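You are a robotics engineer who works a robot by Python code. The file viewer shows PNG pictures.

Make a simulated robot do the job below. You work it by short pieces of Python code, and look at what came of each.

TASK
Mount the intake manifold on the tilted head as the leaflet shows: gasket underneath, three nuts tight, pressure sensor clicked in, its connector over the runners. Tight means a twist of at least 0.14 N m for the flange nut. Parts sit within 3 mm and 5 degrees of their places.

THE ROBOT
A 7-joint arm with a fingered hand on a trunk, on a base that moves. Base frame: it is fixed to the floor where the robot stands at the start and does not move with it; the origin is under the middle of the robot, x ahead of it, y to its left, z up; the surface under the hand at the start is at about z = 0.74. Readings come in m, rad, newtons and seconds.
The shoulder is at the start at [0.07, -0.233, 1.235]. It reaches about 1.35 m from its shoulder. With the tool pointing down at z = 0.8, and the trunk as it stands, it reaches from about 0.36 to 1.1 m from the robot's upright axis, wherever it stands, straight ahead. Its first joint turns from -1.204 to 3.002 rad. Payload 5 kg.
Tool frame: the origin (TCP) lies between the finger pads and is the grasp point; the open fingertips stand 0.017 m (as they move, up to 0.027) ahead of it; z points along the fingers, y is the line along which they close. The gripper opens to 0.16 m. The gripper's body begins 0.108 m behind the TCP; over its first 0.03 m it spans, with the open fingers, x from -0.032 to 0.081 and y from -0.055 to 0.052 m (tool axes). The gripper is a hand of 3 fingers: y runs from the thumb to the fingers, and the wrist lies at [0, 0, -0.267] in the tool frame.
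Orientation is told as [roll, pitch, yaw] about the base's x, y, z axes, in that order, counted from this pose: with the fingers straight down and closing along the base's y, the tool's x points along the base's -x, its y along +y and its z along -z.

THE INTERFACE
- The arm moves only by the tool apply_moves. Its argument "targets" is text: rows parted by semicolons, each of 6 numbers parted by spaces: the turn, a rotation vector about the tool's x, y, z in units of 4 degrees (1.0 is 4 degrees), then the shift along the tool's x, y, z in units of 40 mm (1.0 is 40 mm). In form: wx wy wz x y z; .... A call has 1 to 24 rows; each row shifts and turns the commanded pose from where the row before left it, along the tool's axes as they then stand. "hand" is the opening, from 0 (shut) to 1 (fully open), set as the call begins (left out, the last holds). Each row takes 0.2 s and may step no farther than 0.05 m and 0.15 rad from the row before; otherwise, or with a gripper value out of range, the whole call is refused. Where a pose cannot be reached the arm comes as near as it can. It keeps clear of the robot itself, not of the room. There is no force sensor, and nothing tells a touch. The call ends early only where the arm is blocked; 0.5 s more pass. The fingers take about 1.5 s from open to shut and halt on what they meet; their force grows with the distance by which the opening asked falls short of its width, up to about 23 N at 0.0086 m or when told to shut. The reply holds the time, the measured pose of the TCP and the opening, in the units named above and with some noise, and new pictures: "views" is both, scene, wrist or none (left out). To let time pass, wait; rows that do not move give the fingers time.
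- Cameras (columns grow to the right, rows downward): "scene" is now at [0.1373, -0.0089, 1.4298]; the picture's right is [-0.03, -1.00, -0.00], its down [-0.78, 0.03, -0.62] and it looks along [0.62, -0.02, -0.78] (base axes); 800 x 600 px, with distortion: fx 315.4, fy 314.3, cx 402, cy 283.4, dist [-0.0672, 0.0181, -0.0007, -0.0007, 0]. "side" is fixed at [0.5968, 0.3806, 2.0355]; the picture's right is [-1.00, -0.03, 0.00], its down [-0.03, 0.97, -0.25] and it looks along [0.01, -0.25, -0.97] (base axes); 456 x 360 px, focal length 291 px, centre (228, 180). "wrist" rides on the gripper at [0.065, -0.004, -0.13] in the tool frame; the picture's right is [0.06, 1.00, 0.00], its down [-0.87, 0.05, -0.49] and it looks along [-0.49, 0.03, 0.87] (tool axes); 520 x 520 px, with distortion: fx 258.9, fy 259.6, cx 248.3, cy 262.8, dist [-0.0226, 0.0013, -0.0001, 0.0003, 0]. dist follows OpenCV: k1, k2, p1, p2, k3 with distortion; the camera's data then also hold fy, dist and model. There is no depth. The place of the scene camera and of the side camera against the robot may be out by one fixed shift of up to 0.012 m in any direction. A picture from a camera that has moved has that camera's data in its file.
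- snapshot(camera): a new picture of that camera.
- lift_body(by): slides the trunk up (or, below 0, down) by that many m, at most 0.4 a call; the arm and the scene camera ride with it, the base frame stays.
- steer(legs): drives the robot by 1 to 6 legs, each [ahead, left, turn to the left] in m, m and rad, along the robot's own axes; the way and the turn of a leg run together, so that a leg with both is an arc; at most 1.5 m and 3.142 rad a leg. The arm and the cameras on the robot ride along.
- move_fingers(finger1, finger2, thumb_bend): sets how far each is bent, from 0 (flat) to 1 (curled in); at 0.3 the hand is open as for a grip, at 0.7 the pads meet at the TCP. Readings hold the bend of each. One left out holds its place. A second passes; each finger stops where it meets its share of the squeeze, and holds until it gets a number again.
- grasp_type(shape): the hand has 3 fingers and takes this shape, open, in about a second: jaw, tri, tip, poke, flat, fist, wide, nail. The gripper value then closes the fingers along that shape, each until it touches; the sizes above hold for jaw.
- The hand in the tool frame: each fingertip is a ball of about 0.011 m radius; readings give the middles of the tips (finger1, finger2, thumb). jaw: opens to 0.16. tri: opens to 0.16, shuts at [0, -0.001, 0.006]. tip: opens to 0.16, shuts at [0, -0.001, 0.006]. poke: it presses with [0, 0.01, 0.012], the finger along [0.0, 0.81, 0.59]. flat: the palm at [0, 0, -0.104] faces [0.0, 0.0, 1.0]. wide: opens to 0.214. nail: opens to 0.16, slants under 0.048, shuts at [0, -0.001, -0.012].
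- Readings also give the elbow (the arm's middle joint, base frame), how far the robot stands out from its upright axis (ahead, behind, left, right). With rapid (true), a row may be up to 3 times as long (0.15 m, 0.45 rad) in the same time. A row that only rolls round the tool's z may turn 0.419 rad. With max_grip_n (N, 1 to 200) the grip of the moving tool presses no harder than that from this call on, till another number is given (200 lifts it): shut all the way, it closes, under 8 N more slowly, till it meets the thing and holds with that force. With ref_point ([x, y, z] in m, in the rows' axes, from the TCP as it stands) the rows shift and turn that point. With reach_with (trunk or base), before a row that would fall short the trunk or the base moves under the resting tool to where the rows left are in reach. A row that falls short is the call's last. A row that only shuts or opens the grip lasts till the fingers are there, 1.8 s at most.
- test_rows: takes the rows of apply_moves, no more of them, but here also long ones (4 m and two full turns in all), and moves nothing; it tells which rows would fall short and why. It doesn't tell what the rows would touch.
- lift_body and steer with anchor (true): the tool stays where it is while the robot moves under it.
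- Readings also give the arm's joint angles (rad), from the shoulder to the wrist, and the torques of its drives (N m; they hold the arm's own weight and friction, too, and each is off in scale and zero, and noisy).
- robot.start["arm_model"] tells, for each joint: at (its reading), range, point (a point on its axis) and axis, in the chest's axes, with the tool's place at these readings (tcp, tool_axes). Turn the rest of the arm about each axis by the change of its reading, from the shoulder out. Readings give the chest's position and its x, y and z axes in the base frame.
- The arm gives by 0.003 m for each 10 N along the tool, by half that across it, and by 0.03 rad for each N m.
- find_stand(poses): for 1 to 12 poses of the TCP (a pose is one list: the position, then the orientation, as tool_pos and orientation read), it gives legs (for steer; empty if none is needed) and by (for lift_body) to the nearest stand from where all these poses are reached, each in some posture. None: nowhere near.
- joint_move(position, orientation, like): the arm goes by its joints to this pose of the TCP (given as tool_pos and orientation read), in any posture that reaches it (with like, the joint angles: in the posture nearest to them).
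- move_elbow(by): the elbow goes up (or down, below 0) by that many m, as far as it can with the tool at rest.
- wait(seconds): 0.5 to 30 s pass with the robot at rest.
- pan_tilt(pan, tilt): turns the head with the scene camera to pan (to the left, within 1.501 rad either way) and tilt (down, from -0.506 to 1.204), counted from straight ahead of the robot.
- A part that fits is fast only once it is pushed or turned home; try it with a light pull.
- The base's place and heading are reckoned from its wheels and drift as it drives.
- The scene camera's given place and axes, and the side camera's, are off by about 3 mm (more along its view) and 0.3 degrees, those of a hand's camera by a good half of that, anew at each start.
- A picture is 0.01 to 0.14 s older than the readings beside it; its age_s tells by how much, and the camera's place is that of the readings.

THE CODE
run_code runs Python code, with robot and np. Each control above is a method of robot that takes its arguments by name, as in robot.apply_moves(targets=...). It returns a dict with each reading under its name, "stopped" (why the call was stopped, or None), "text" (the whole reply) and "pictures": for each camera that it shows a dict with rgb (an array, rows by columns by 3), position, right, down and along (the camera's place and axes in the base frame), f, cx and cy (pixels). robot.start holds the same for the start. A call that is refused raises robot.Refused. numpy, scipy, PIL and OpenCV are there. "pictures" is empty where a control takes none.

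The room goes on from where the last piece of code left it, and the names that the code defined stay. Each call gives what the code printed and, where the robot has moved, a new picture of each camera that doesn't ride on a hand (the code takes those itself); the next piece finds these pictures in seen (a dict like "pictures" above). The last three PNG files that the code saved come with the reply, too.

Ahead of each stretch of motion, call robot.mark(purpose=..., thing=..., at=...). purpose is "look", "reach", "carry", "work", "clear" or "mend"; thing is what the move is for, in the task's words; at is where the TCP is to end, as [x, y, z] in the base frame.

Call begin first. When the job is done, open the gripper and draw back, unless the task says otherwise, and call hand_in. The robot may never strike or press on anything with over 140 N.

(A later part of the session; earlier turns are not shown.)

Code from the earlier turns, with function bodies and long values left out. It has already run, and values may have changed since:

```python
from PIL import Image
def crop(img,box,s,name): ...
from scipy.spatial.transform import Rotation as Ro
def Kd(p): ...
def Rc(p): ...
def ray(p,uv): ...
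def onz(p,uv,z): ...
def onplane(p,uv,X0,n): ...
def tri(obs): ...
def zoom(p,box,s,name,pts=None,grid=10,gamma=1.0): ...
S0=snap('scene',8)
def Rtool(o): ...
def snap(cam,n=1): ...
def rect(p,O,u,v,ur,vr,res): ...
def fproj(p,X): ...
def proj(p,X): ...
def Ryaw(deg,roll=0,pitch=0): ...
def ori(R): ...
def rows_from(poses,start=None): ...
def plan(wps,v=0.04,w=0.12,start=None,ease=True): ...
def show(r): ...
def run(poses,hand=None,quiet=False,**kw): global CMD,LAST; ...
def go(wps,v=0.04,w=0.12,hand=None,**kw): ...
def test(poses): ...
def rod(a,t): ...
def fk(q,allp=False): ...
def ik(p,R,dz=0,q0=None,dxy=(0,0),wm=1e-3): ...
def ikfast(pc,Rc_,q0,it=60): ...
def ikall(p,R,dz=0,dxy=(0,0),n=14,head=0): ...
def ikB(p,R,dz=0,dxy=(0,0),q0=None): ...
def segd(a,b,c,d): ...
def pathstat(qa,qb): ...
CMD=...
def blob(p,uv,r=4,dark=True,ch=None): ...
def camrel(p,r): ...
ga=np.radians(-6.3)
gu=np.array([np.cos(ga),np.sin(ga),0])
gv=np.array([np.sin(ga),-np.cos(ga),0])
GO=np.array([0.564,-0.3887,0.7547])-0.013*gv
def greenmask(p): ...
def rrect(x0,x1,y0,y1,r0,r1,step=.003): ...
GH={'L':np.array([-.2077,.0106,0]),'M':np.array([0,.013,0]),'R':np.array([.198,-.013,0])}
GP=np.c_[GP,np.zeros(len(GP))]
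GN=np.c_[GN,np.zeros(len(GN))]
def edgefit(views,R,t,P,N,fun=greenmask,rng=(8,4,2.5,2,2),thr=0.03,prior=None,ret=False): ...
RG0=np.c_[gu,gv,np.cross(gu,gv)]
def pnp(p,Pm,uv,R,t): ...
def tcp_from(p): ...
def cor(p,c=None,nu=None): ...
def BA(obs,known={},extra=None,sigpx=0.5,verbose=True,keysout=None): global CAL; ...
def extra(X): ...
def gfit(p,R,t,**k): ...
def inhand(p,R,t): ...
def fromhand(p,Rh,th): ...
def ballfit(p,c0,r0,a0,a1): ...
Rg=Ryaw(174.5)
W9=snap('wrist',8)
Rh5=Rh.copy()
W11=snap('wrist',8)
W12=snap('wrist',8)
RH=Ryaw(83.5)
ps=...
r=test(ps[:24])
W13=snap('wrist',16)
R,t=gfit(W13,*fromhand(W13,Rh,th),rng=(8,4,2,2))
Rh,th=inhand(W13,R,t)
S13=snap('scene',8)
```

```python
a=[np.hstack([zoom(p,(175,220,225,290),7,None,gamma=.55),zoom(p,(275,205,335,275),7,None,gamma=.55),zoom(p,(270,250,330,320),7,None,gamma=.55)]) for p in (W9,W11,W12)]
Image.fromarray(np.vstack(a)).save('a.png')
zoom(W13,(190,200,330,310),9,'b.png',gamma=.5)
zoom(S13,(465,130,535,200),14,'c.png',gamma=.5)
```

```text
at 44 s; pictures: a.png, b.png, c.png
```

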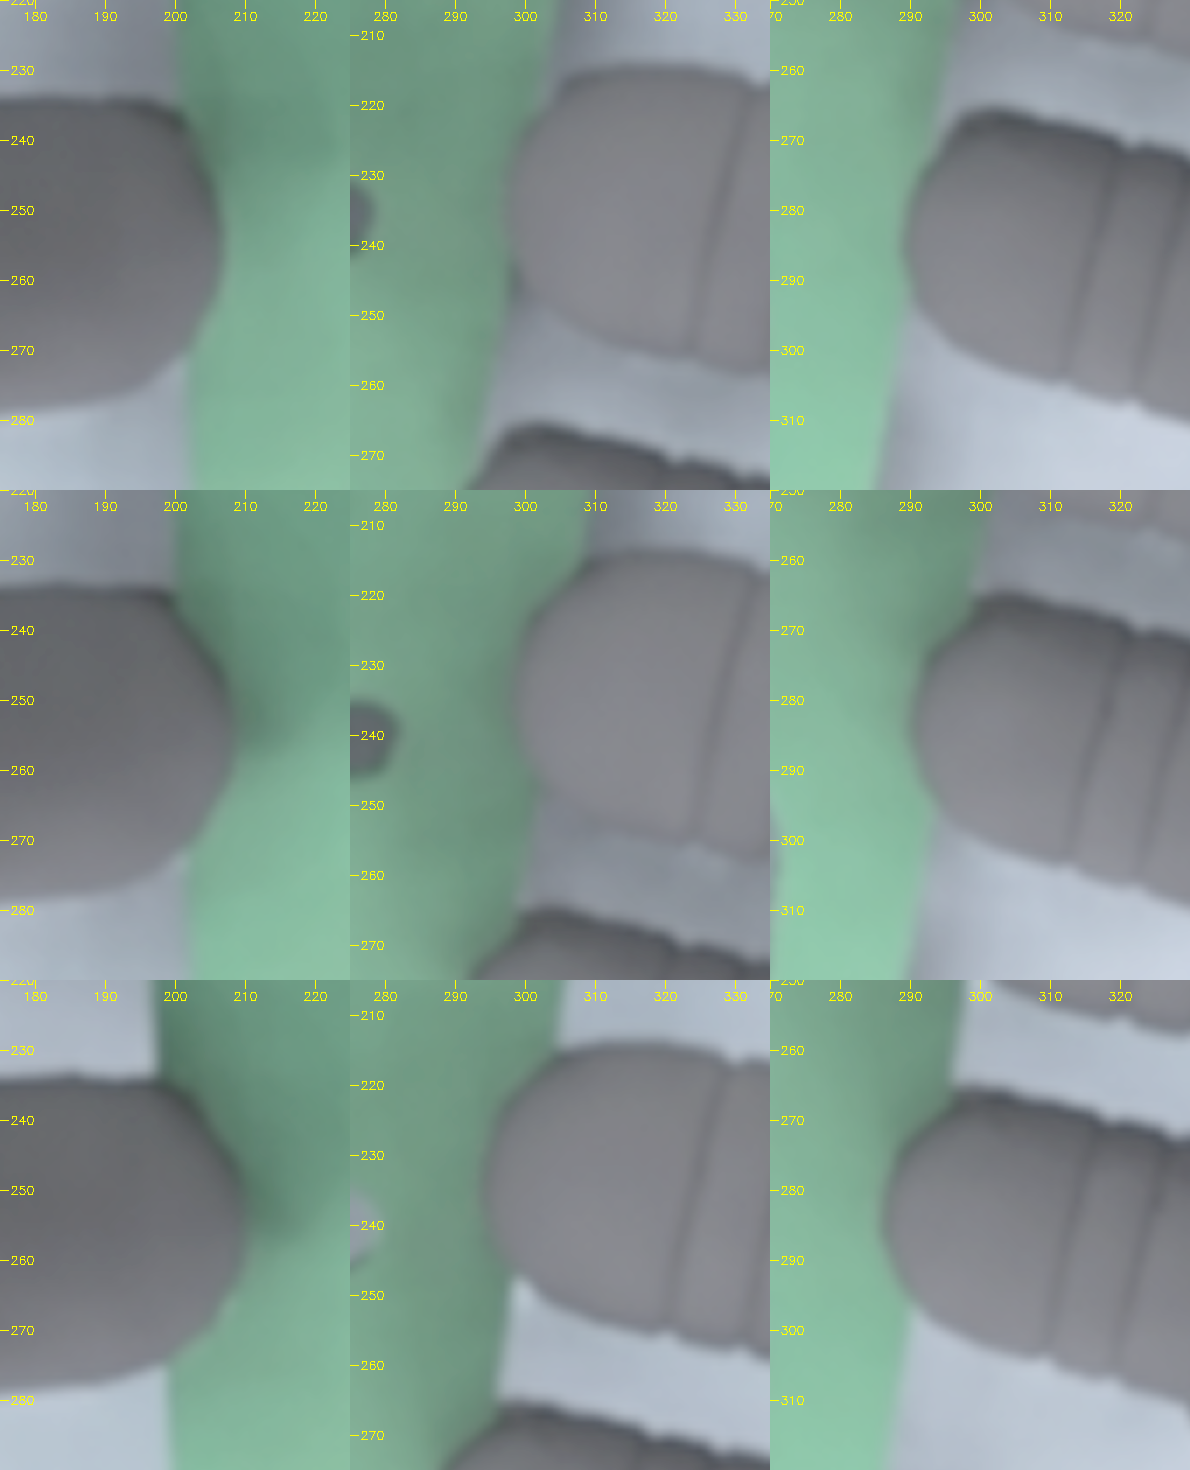

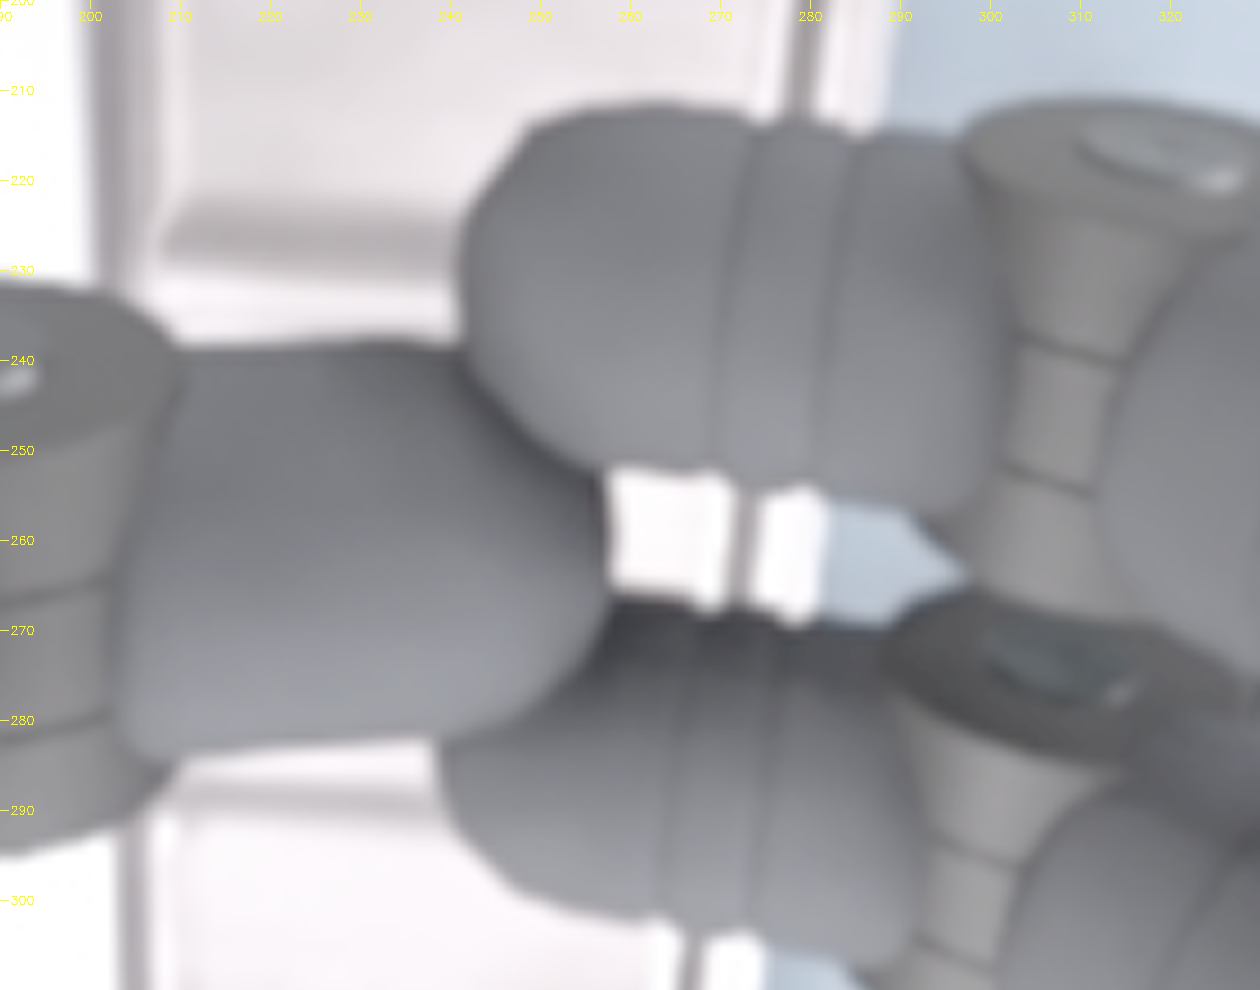

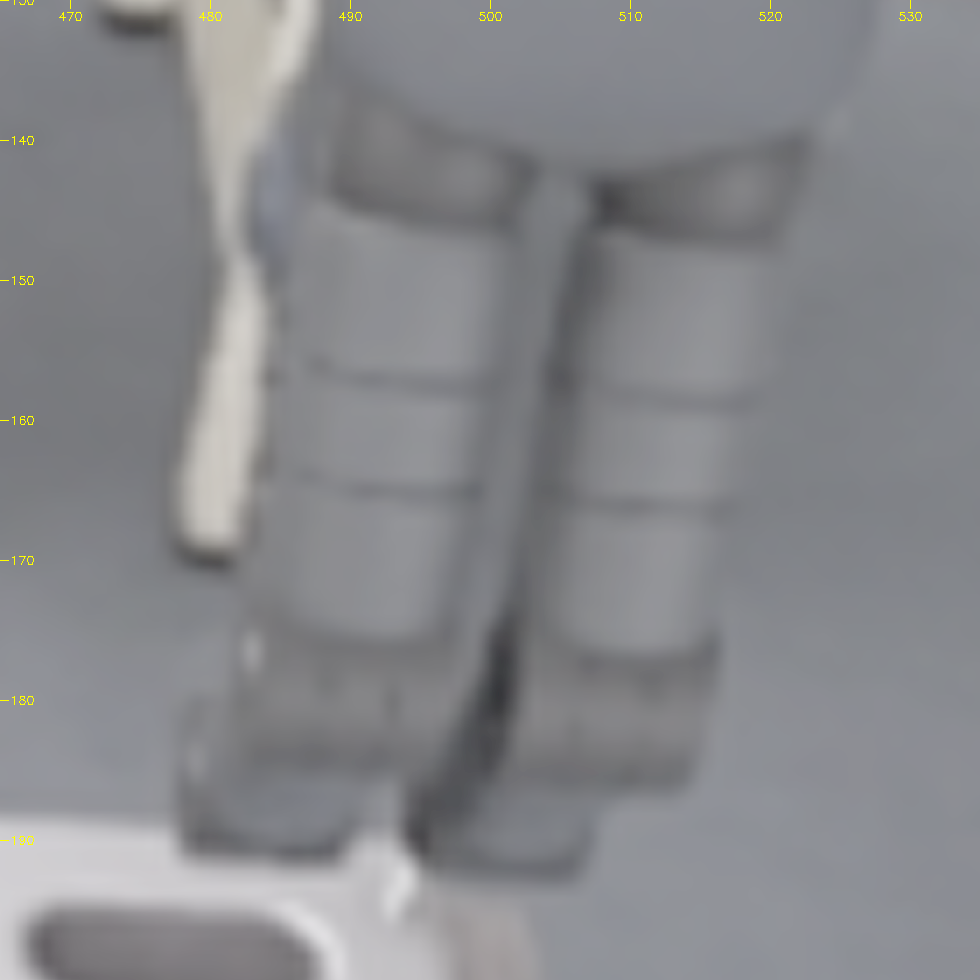

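```python
cS=cor(S13);hs=onz(cS,[(580.4,387.3),(550.8,308.4),(520,252.6)],0.7565);print(hs)
R,t=pnp(cS,[GH['L'],GH['M'],GH['R'],(-.2208,-.0281,0),(-.2208,.0281,0),(.2101,-.0281,0),(.2101,.0281,0)],[(580.4,387.3),(550.8,308.4),(520,252.6),(565,394.2),(590,393),(513.8,249.8),(532.3,249.5)],RG0,GO)
a_=np.arctan2(*(hs[2]-hs[0])[[1,0]])-np.radians(3.33);R=Ro.from_euler('z',a_-ga).as_matrix()@RG0;t=hs[1]-R@GH['M']
R,t=edgefit([cS,cor(W13)],R,t,GP,GN,rng=(3,2,2),prior=np.r_[.002,.001,1,1,1,.0002]);print(t,np.degrees(Ro.from_matrix(R@RG0.T).as_rotvec()));Gs=(R,t)
zoom(W13,(140,0,480,80),4,'a.png',grid=20,pts=fproj(cor(W13),GP@R.T+t))
zoom(W13,(360,0,440,80),12,'b.png',grid=20,gamma=1.5)
Image.fromarray(np.vstack([rect(cor(p),GO,gu,gv,(-.24,.22),(-.06,.08),.00033) for p in (S13,W13,W12)])).save('c.png')
```

```text
[[ 0.3603 -0.4125  0.7565]
 [ 0.5667 -0.4119  0.7565]
 [ 0.764  -0.3839  0.7565]]
n [477, 182] med 0.269
[ 0.5698 -0.4009  0.7521] [-0.0531  0.0494  7.0433]
at 44 s; pictures: a.png, b.png, c.png
```

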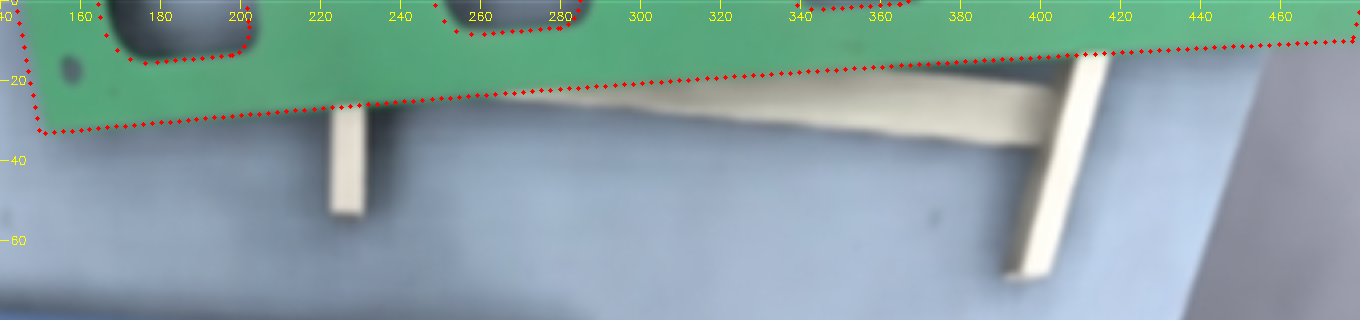

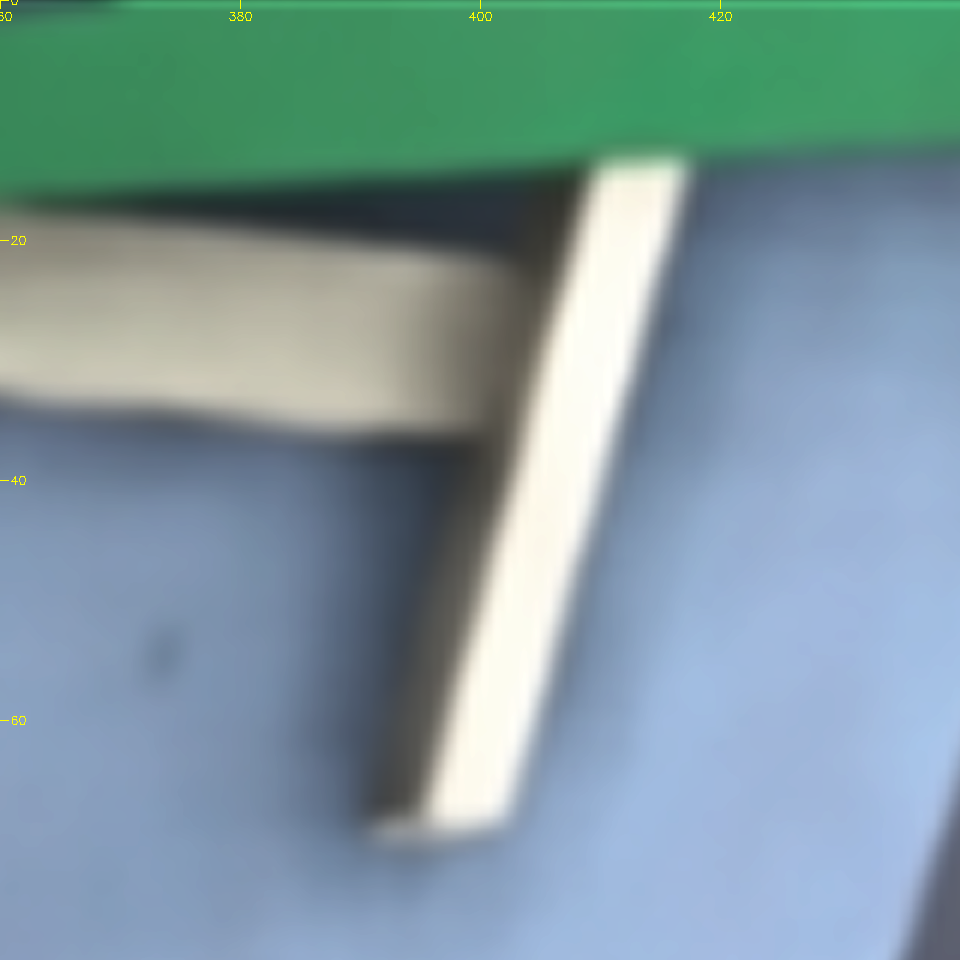

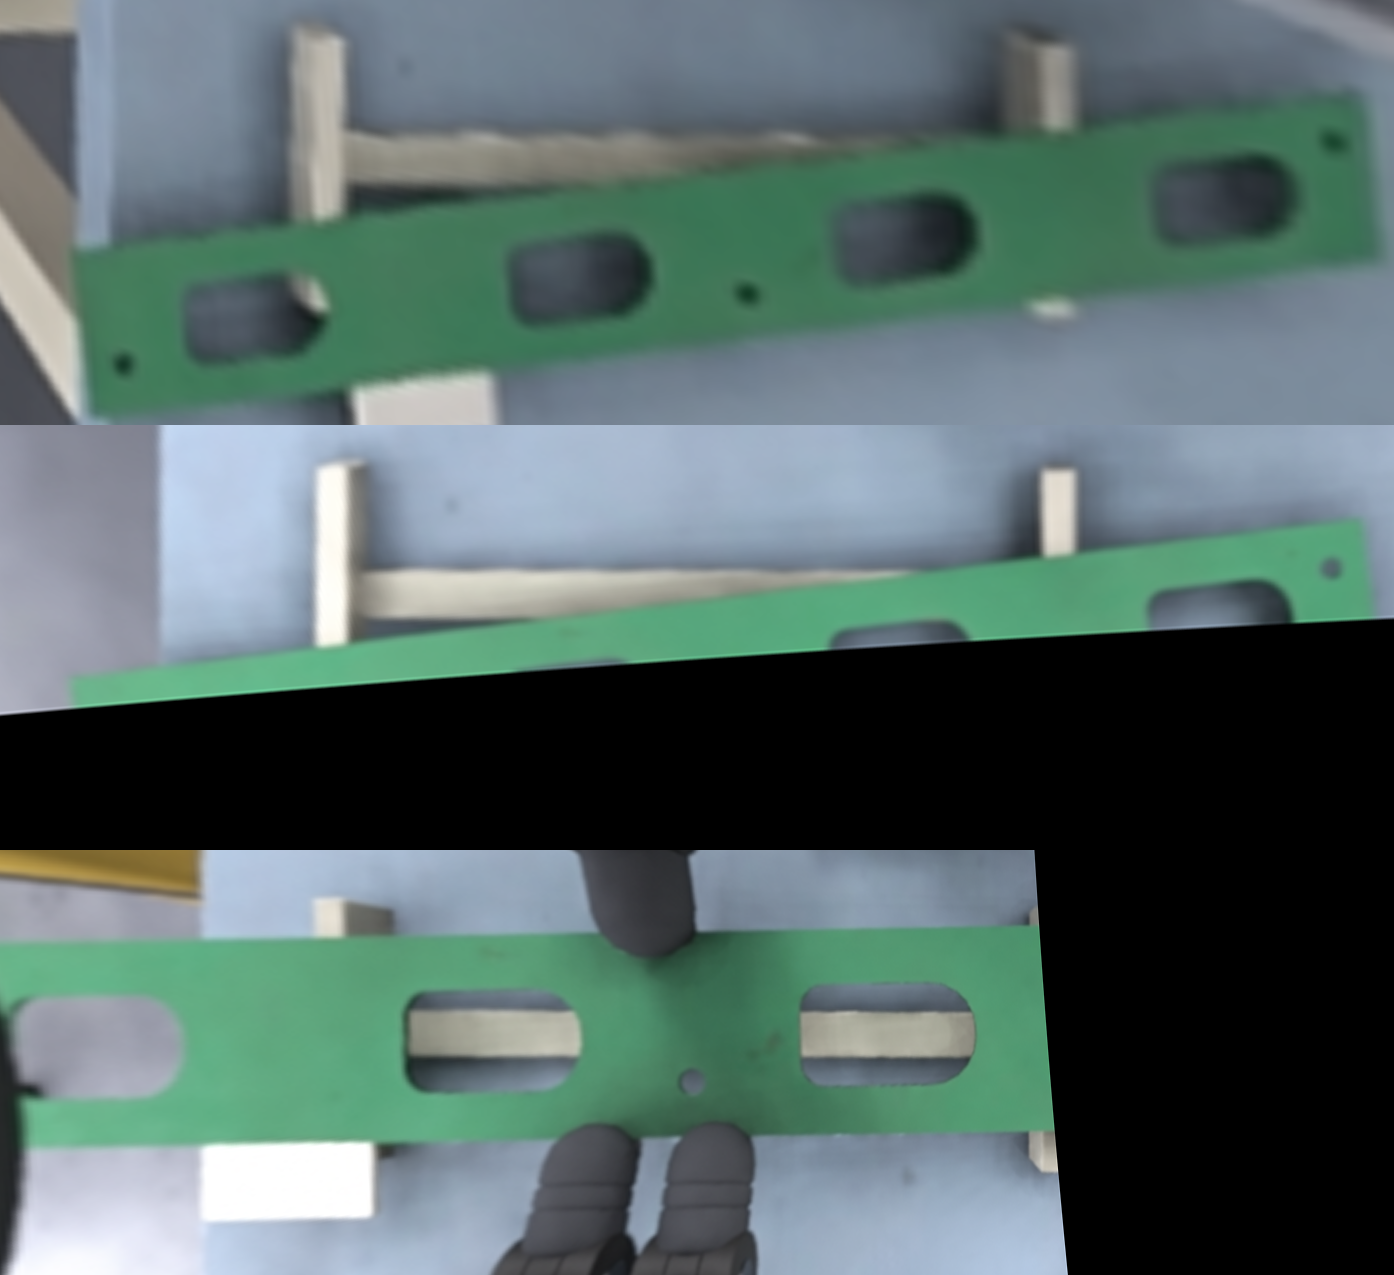

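```python
GP*=0.995;GH={k:v*0.995 for k,v in GH.items()}
R,t=Gs;t=hs[1]-R@GH['M'];Gs=(R,t)
gp=t+R@[-0.009,0,0];Rg=Ryaw(180.74);print(gp)
robot.mark(purpose='mend',thing='gasket',at=[gp[0],gp[1],0.754])
ps=plan([([0.61,-0.31,1.05],Ryaw(130)),([0.57,-0.39,0.96],Ryaw(172)),([gp[0],gp[1],0.85],Rg),([gp[0],gp[1],0.772],Rg)],v=0.045,w=0.14)
r=test(ps)
if 'would fall short' not in r: run(ps,hand=0.052/0.16)
W14=snap('wrist',8);R,t=gfit(W14,*Gs,rng=(8,4,2,2));Gs=(R,t);Rh,th=inhand(W14,R,t);print(th,np.degrees(Ro.from_matrix(Rh@Rh5.T).as_rotvec()),tcp_from(W14)[0])
zoom(W14,(0,0,520,520),2,'a.png',grid=40,pts=fproj(cor(W14),GP@R.T+t))
```

```text
[ 0.5575 -0.3991  0.7565]
every row is in reach
fingertips at the last pose, as now bent (base frame): [[0.573, -0.403, 0.785], [0.543, -0.403, 0.785], [0.557, -0.391, 0.787]]
t 48.6 pos [0.5598, -0.4007, 0.7724] ori [  -0.06    0.   -179.22] w 0.0506 stopped None
  err mm [ 2.3 -1.6  0.4] deg [0.06 0.   0.04] q [2.0, 1.066, -2.386, 2.201, -1.103, -0.086, -2.124]
  tips [[0.0146, 0.0362, -0.0094], [-0.0153, 0.0365, -0.0087], [0.0001, -0.0385, -0.0115]] tq [33.07, -12.76, 15.98, 1.71, -0.01, 0.13, 0.13]
n [345] med 0.289
gasket [ 0.5679 -0.3995  0.7568] [-0.7261 -0.3146  6.9762]
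[ 0.0069 -0.0014  0.0158] [-0.3326 -0.2795  0.1589] [ 0.5611 -0.4011  0.7726]
at 49 s; pictures: scene, side, a.png
```

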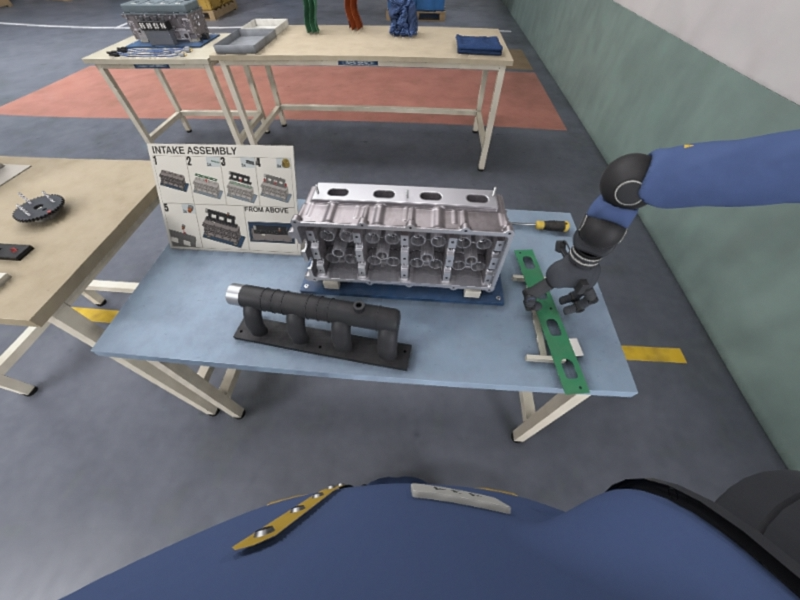

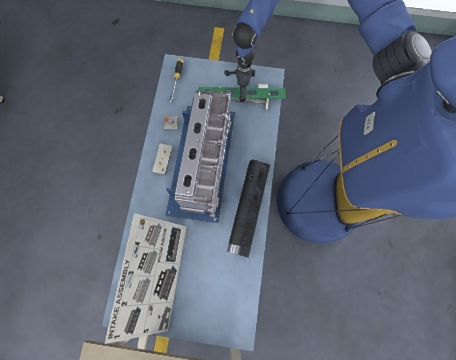

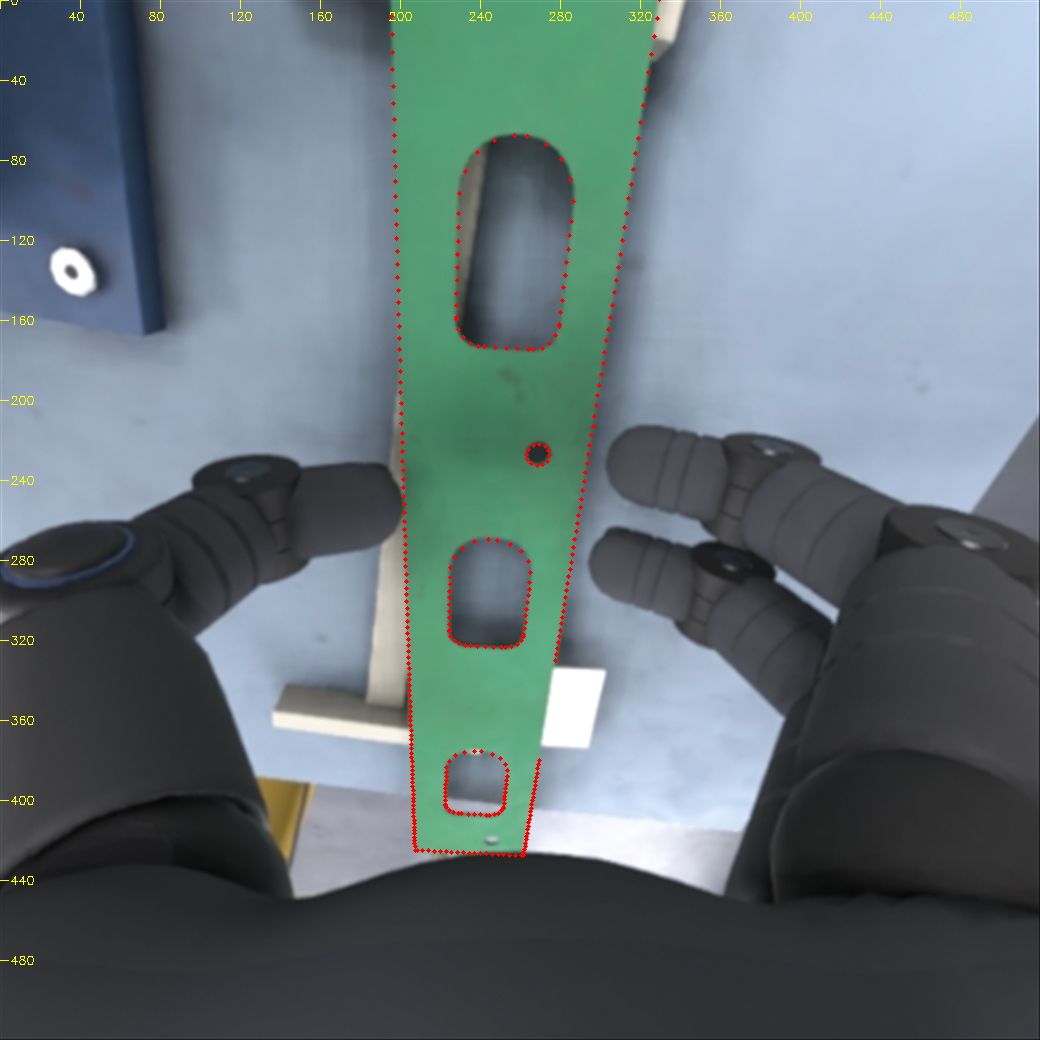

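```python
r=go([(CMD[0]+[-0.001,0.0006,-0.0183],Rg)],v=0.007)
W15=snap('wrist',8);R,t=gfit(W15,*Gs,rng=(6,3,2,2));Gs=(R,t);Rh,th=inhand(W15,R,t);print(th,np.degrees(Ro.from_matrix(Rh@Rh5.T).as_rotvec()),tcp_from(W15)[0])
zoom(W15,(110,180,410,330),4.6,'a.png',grid=20,gamma=.6)
```

```text
t 49.9 pos [0.5578, -0.3987, 0.7528] ori [  -0.06    0.   -179.22] w 0.0505 stopped None
  err mm [ 1.3 -0.2 -0.9] deg [0.06 0.   0.04] q [1.861, 1.101, -2.244, 2.189, -1.159, -0.131, -2.14]
  tips [[0.0146, 0.0362, -0.0094], [-0.0153, 0.0365, -0.0087], [0.0001, -0.0385, -0.0115]] tq [31.92, -8.83, 15.75, 2.51, 0.07, 0.08, 0.12]
n [301] med 0.309
gasket [ 0.5657 -0.3993  0.7565] [-1.4613 -0.4046  7.1361]
[ 0.0095  0.0001 -0.0031] [-1.0466 -0.2181  0.0654] [ 0.5562 -0.3993  0.7534]
at 50 s; pictures: scene, side, a.png
```

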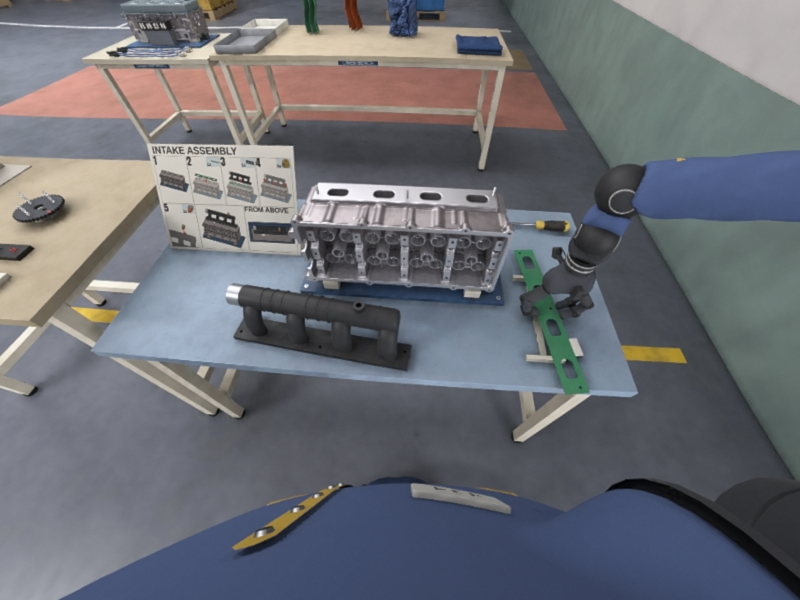

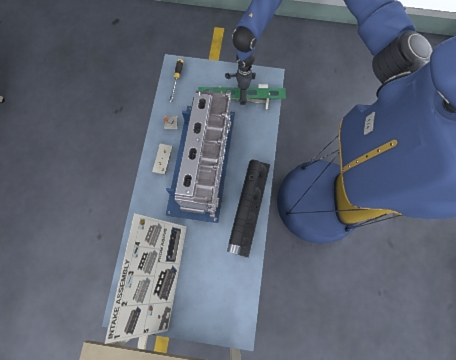

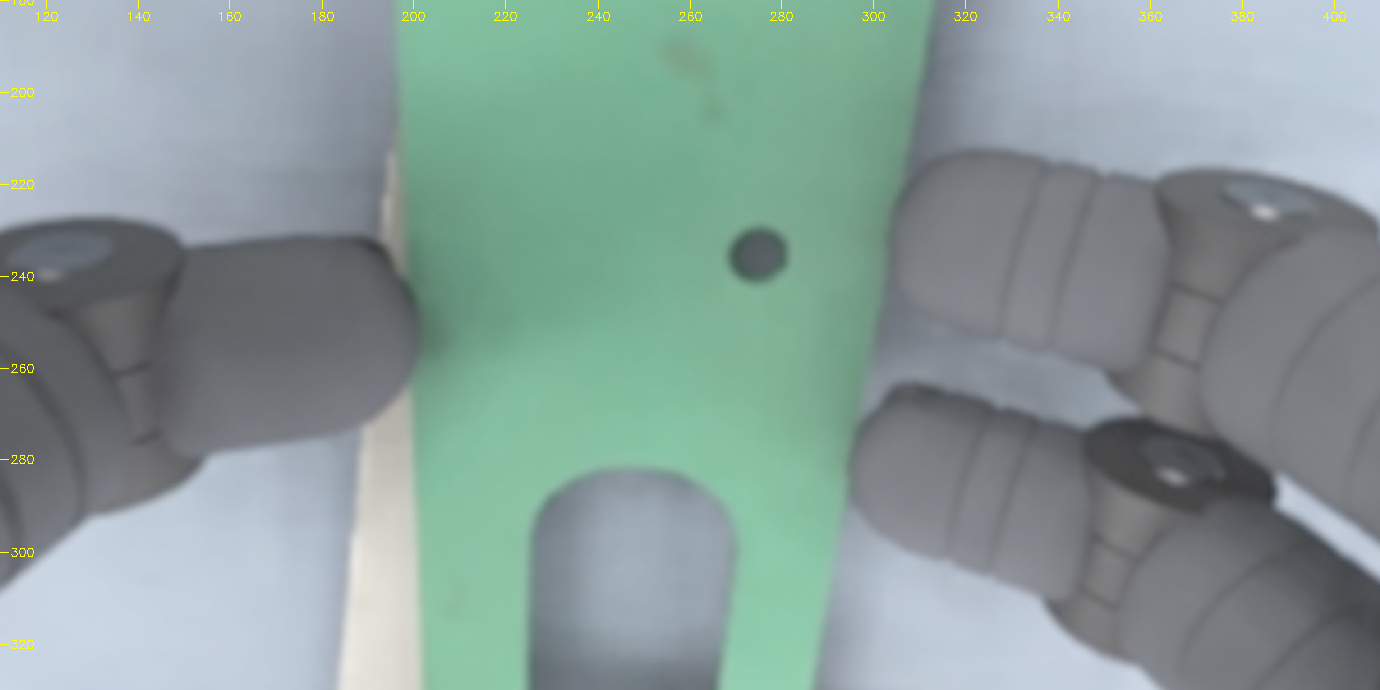

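```python
r=run([(CMD[0],Rg)],hand=0.0405/0.16,max_grip_n=5)
r=run([(CMD[0]+[0,0,z],Rg) for z in (.001,.002,.003,.004,.007,.012,.02,.026)])
W16=snap('wrist',8);R,t=gfit(W16,*fromhand(W16,Rh,th),rng=(8,4,2,2));Rh,th=inhand(W16,R,t);print(th,np.degrees(Ro.from_matrix(Rh@Rh5.T).as_rotvec()))
def nails(p): return np.hstack([zoom(p,(175,220,225,290),7,None,gamma=.55),zoom(p,(275,205,335,275),7,None,gamma=.55),zoom(p,(270,250,330,320),7,None,gamma=.55)])
Image.fromarray(np.vstack([nails(W12),nails(W16)])).save('a.png')
```

```text
t 50.6 pos [0.5578, -0.3984, 0.7533] ori [  -0.06    0.   -179.22] w 0.0494 stopped None
  err mm [ 1.3  0.1 -0.4] deg [0.06 0.   0.04] q [1.862, 1.101, -2.244, 2.189, -1.159, -0.131, -2.14]
  tips [[0.0155, 0.0348, -0.0105], [-0.0151, 0.0336, -0.0112], [0.0001, -0.0358, -0.0123]] tq [31.18, -7.98, 15.51, 2.98, -0.13, 0.07, 0.11]
t 52.6 pos [0.5584, -0.3992, 0.7801] ori [  -0.17    0.11 -179.22] w 0.0473 stopped None
  err mm [ 1.9 -0.7  0.4] deg [ 0.17 -0.11  0.04] q [1.852, 1.131, -2.154, 2.206, -1.237, -0.101, -2.129]
  tips [[0.0148, 0.0337, -0.011], [-0.0156, 0.0334, -0.0122], [0.001, -0.0341, -0.013]] tq [31.81, -8.39, 16.96, 1.88, 0.03, 0.26, 0.09]
n [302] med 0.317
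gasket [ 0.5674 -0.4006  0.7818] [ 1.4161 -0.4902  7.0114]
[ 0.0094  0.0009 -0.0018] [ 1.7971 -0.3236  0.1004]
at 53 s; pictures: scene, side, a.png
```

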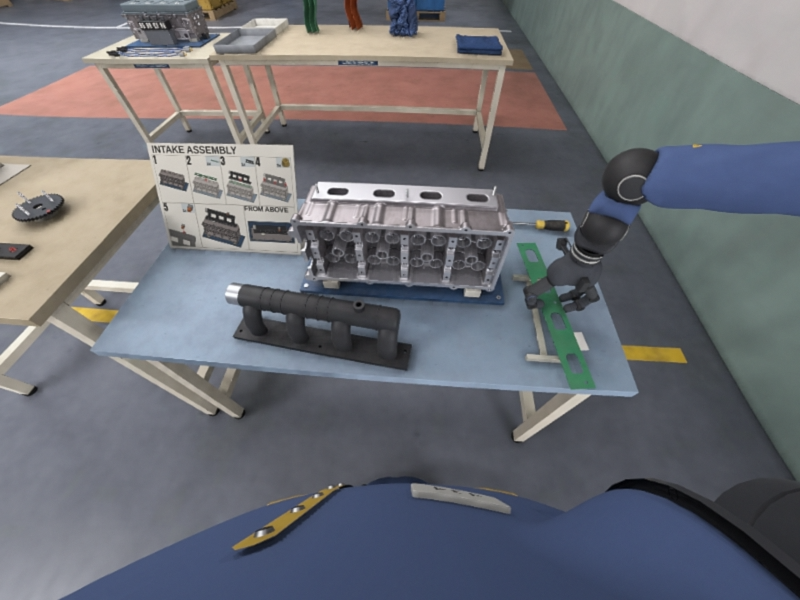

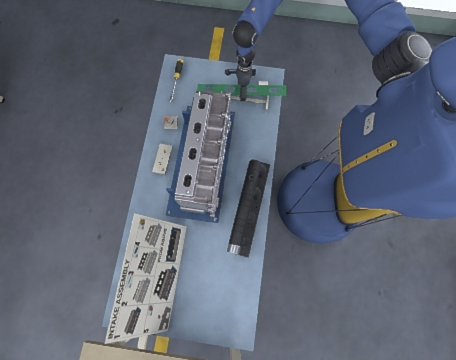

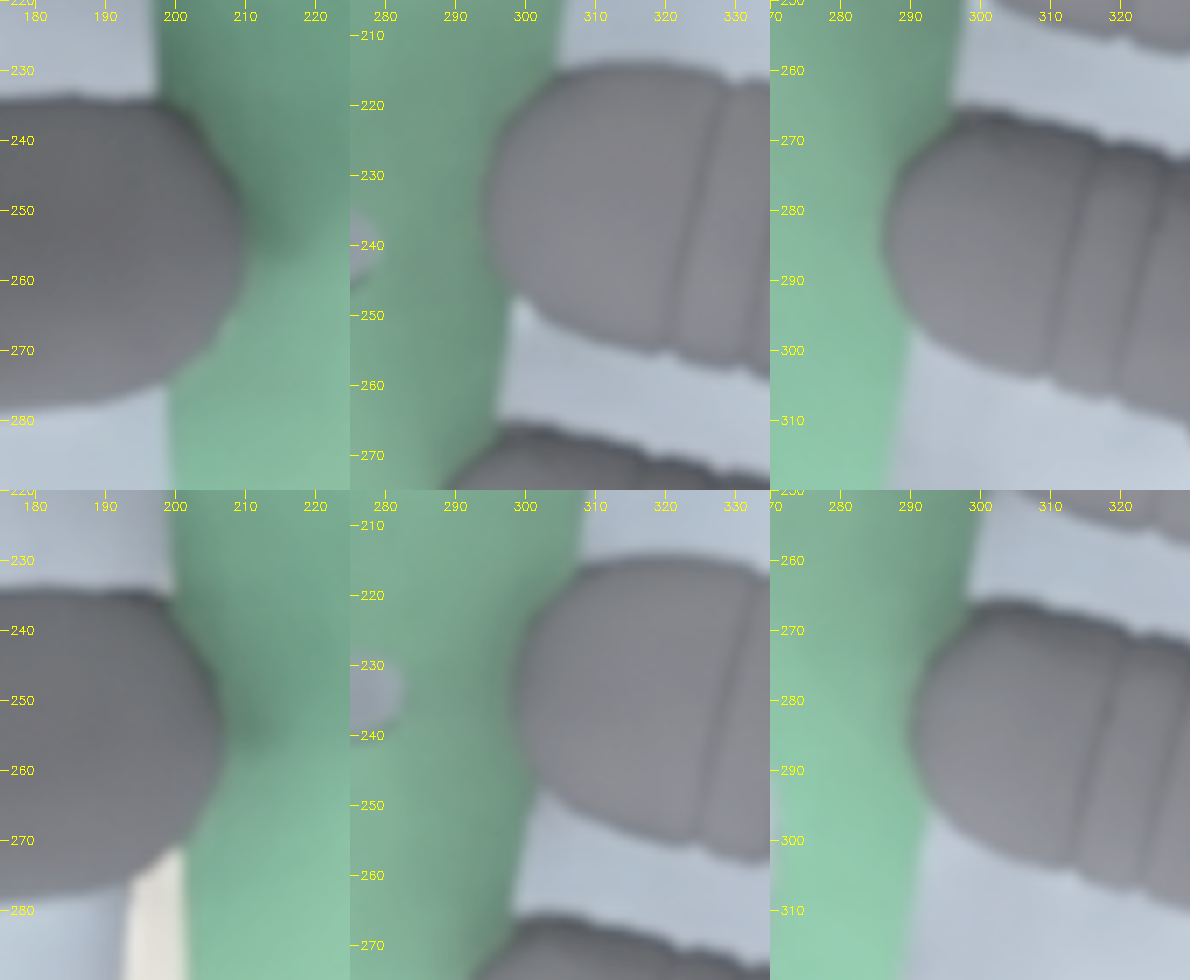

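```python
robot.mark(purpose='carry',thing='gasket',at=[0.742,-0.044,1.0])
def smooth(wps,n):
    dense=plan(wps,v=0.002,w=0.006,ease=False);dense=[tuple(CMD)]+dense
    s=np.linspace(0,1,n+1)[1:];a=.25
    vv=np.minimum(1,np.minimum((s-.5/n)/a,(1-s+.5/n)/a));c=np.cumsum(vv)/vv.sum()
    return [dense[int(round(x*(len(dense)-1)))] for x in c]
r=run(smooth([(CMD[0]+[0,0,0.10],Rg)],10))
W17=snap('wrist',8);R,t=gfit(W17,*fromhand(W17,Rh,th),rng=(8,4,2,2));Rh,th=inhand(W17,R,t);print(th,np.degrees(Ro.from_matrix(Rh@Rh5.T).as_rotvec()))
Image.fromarray(np.vstack([nails(W16),nails(W17)])).save('a.png')
```

```text
t 54.8 pos [0.5571, -0.3991, 0.88] ori [  -0.06    0.   -179.22] w 0.0473 stopped None
  err mm [ 0.6 -0.6  0.3] deg [0.06 0.   0.04] q [1.983, 1.159, -2.063, 2.262, -1.384, 0.047, -2.087]
  tips [[0.0148, 0.0337, -0.011], [-0.0156, 0.0334, -0.0122], [0.001, -0.0341, -0.013]] tq [30.23, -12.84, 17.07, 0.2, 0.01, 0.19, 0.18]
n [291] med 0.249
gasket [ 0.5659 -0.4004  0.8819] [ 4.1388 -0.5533  6.9351]
[ 0.0096  0.0011 -0.0021] [ 4.4793 -0.3232  0.1065]
at 55 s; pictures: scene, side, a.png
```

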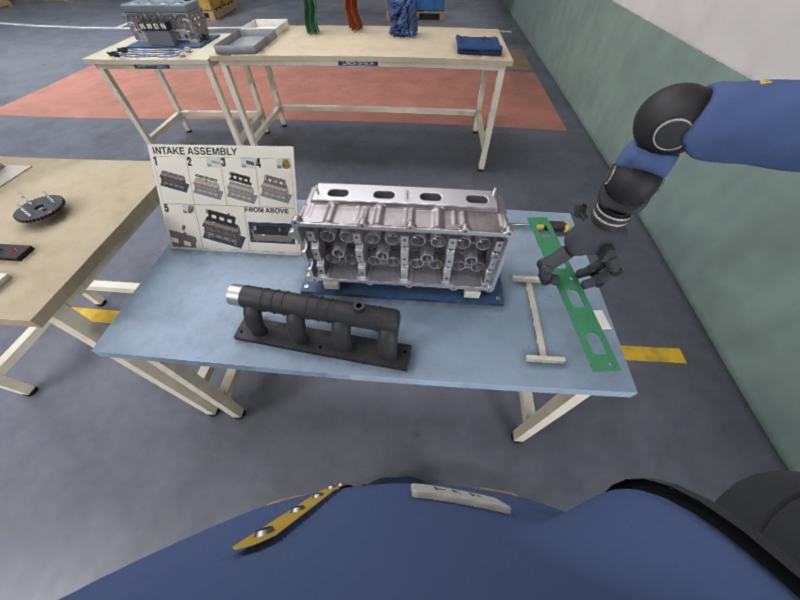

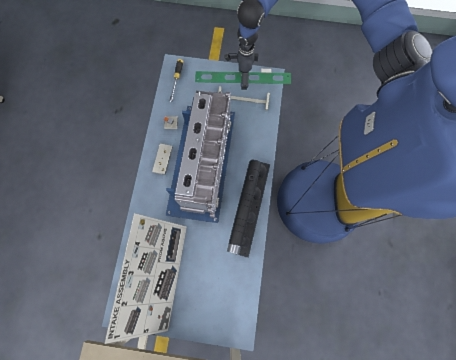

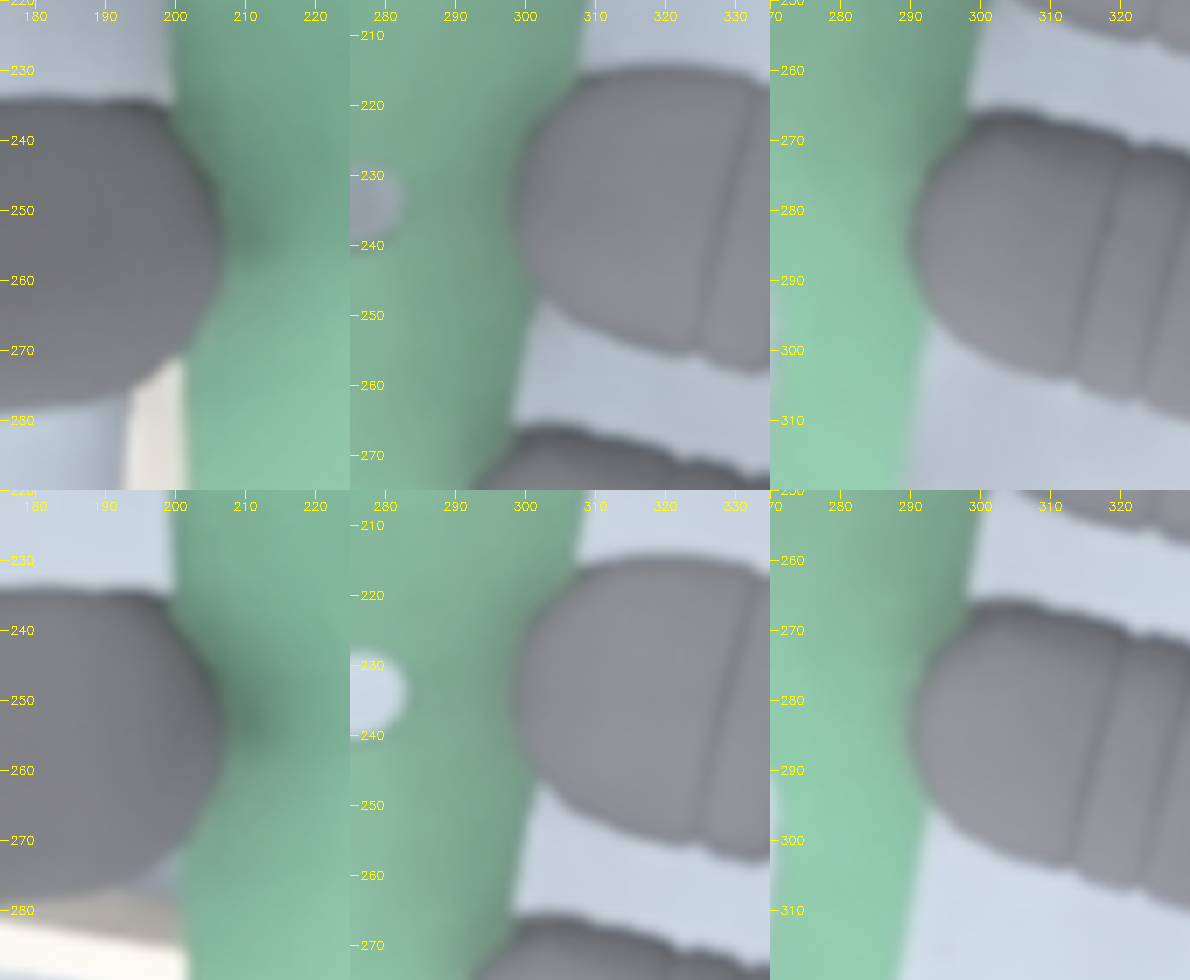

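```python
ps=smooth([([0.575,-0.385,0.98],Ryaw(180)),([0.595,-0.35,1.04],Ryaw(166)),([0.64,-0.25,1.055],Ryaw(118)),([0.675,-0.14,1.05],RH)],24)
r=test(ps)
if 'would fall short' not in r: run(ps)
W18=snap('wrist',16);R,t=gfit(W18,*fromhand(W18,Rh,th),rng=(6,3,2,2));Rh,th=inhand(W18,R,t);print(th,np.degrees(Ro.from_matrix(Rh@Rh5.T).as_rotvec()))
S18=snap('scene',8);D18=snap('side',8)
zoom(W18,(0,0,520,520),2,'a.png',grid=40)
```

```text
every row is in reach
fingertips at the last pose, as now bent (base frame): [[0.64, -0.151, 1.062], [0.644, -0.121, 1.062], [0.709, -0.144, 1.063]]
t 60.7 pos [0.674, -0.1392, 1.0507] ori [-0.17 -0.17 83.54] w 0.0425 stopped None
  err mm [-1.   0.8  0.7] deg [ 0.15 -0.19  0.04] q [2.238, 0.564, -2.079, 2.035, -1.213, 0.435, -0.051]
  tips [[0.0148, 0.0337, -0.011], [-0.0156, 0.0334, -0.0122], [0.001, -0.0341, -0.013]] tq [42.79, -5.87, 16.94, -6.84, 0.01, 0.25, 0.12]
n [291] med 0.24
gasket [ 0.675  -0.1496  1.0515] [  1.6887  -2.2012 -90.1221]
[ 0.0087  0.0008 -0.001 ] [ 2.9033 -0.4447 -0.0003]
at 61 s; pictures: scene, side, a.png
```

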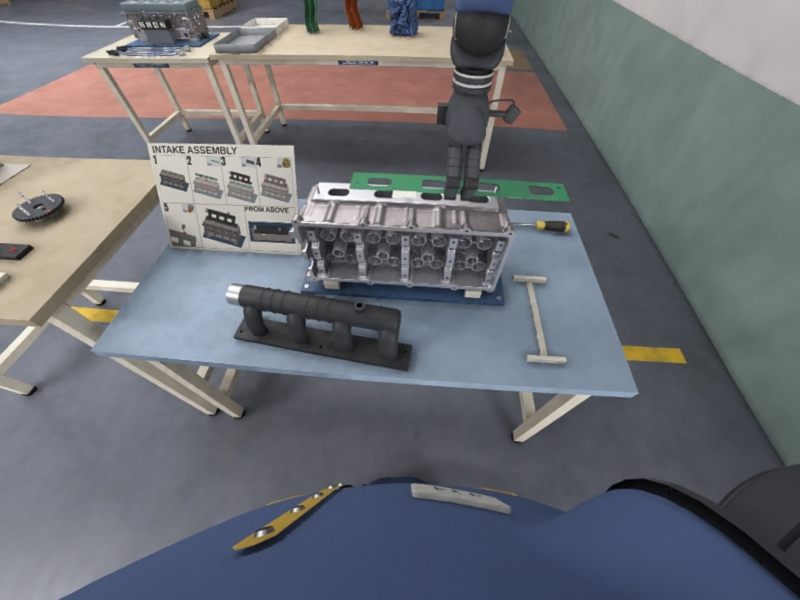

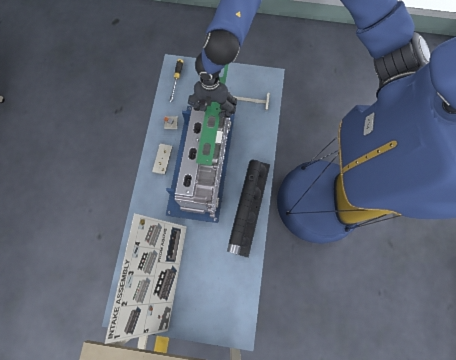

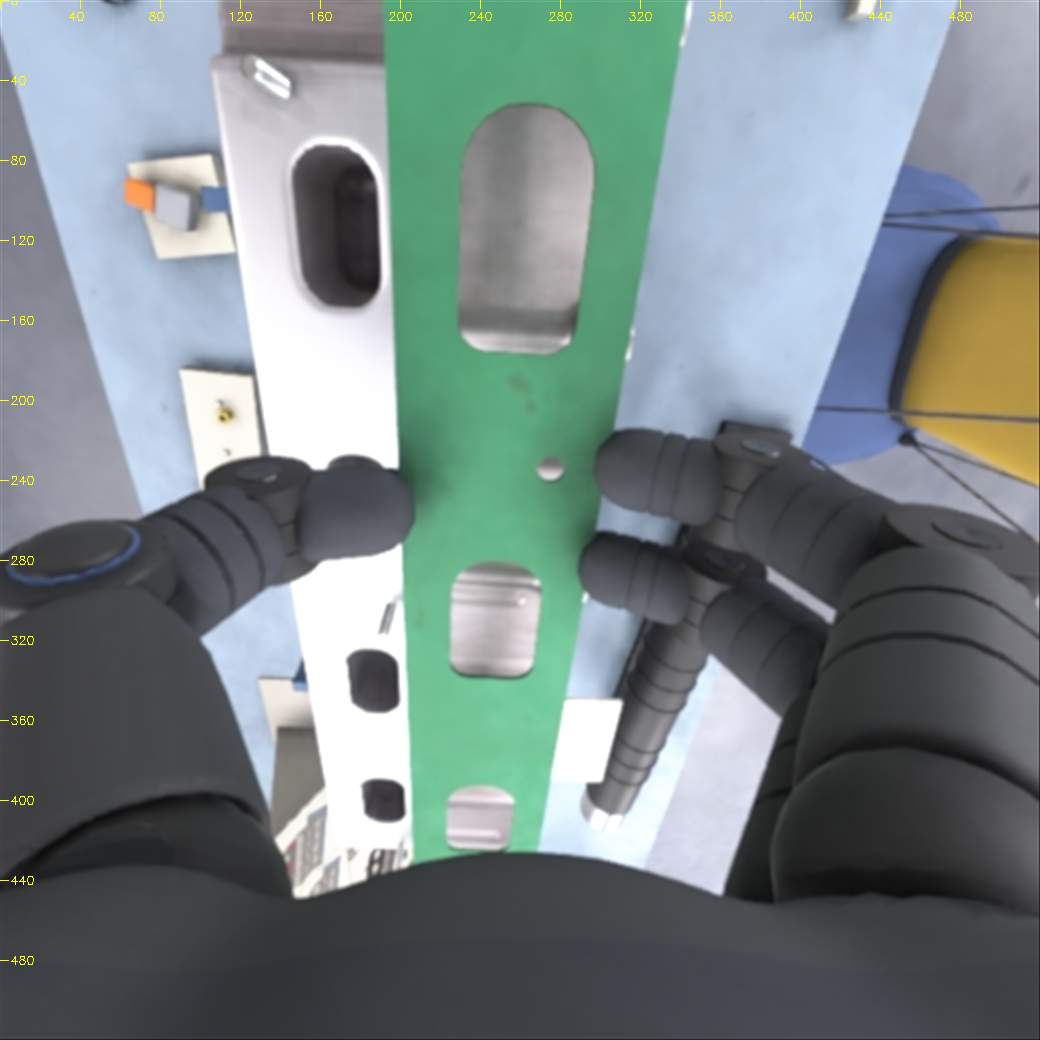

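```python
a=np.hstack([zoom(W18,(110,15,160,65),14,None,gamma=1.5,grid=5),zoom(W13,(115,130,165,180),14,None,gamma=1.5,grid=5)]);Image.fromarray(a).save('a.png')
a=np.hstack([zoom(W18,(175,285,215,330),12,None,gamma=4,grid=5),zoom(W13,(170,320,210,365),12,None,gamma=4,grid=5),zoom(W18,(180,395,220,440),12,None,gamma=3,grid=5)]);Image.fromarray(a).save('b.png')
a=np.hstack([zoom(S0,(u-10,178,u+10,205),22,None,gamma=1.5,grid=5) for u in (317,408,494)]);Image.fromarray(a).save('c.png')
```

```text
at 61 s; pictures: a.png, b.png, c.png
```

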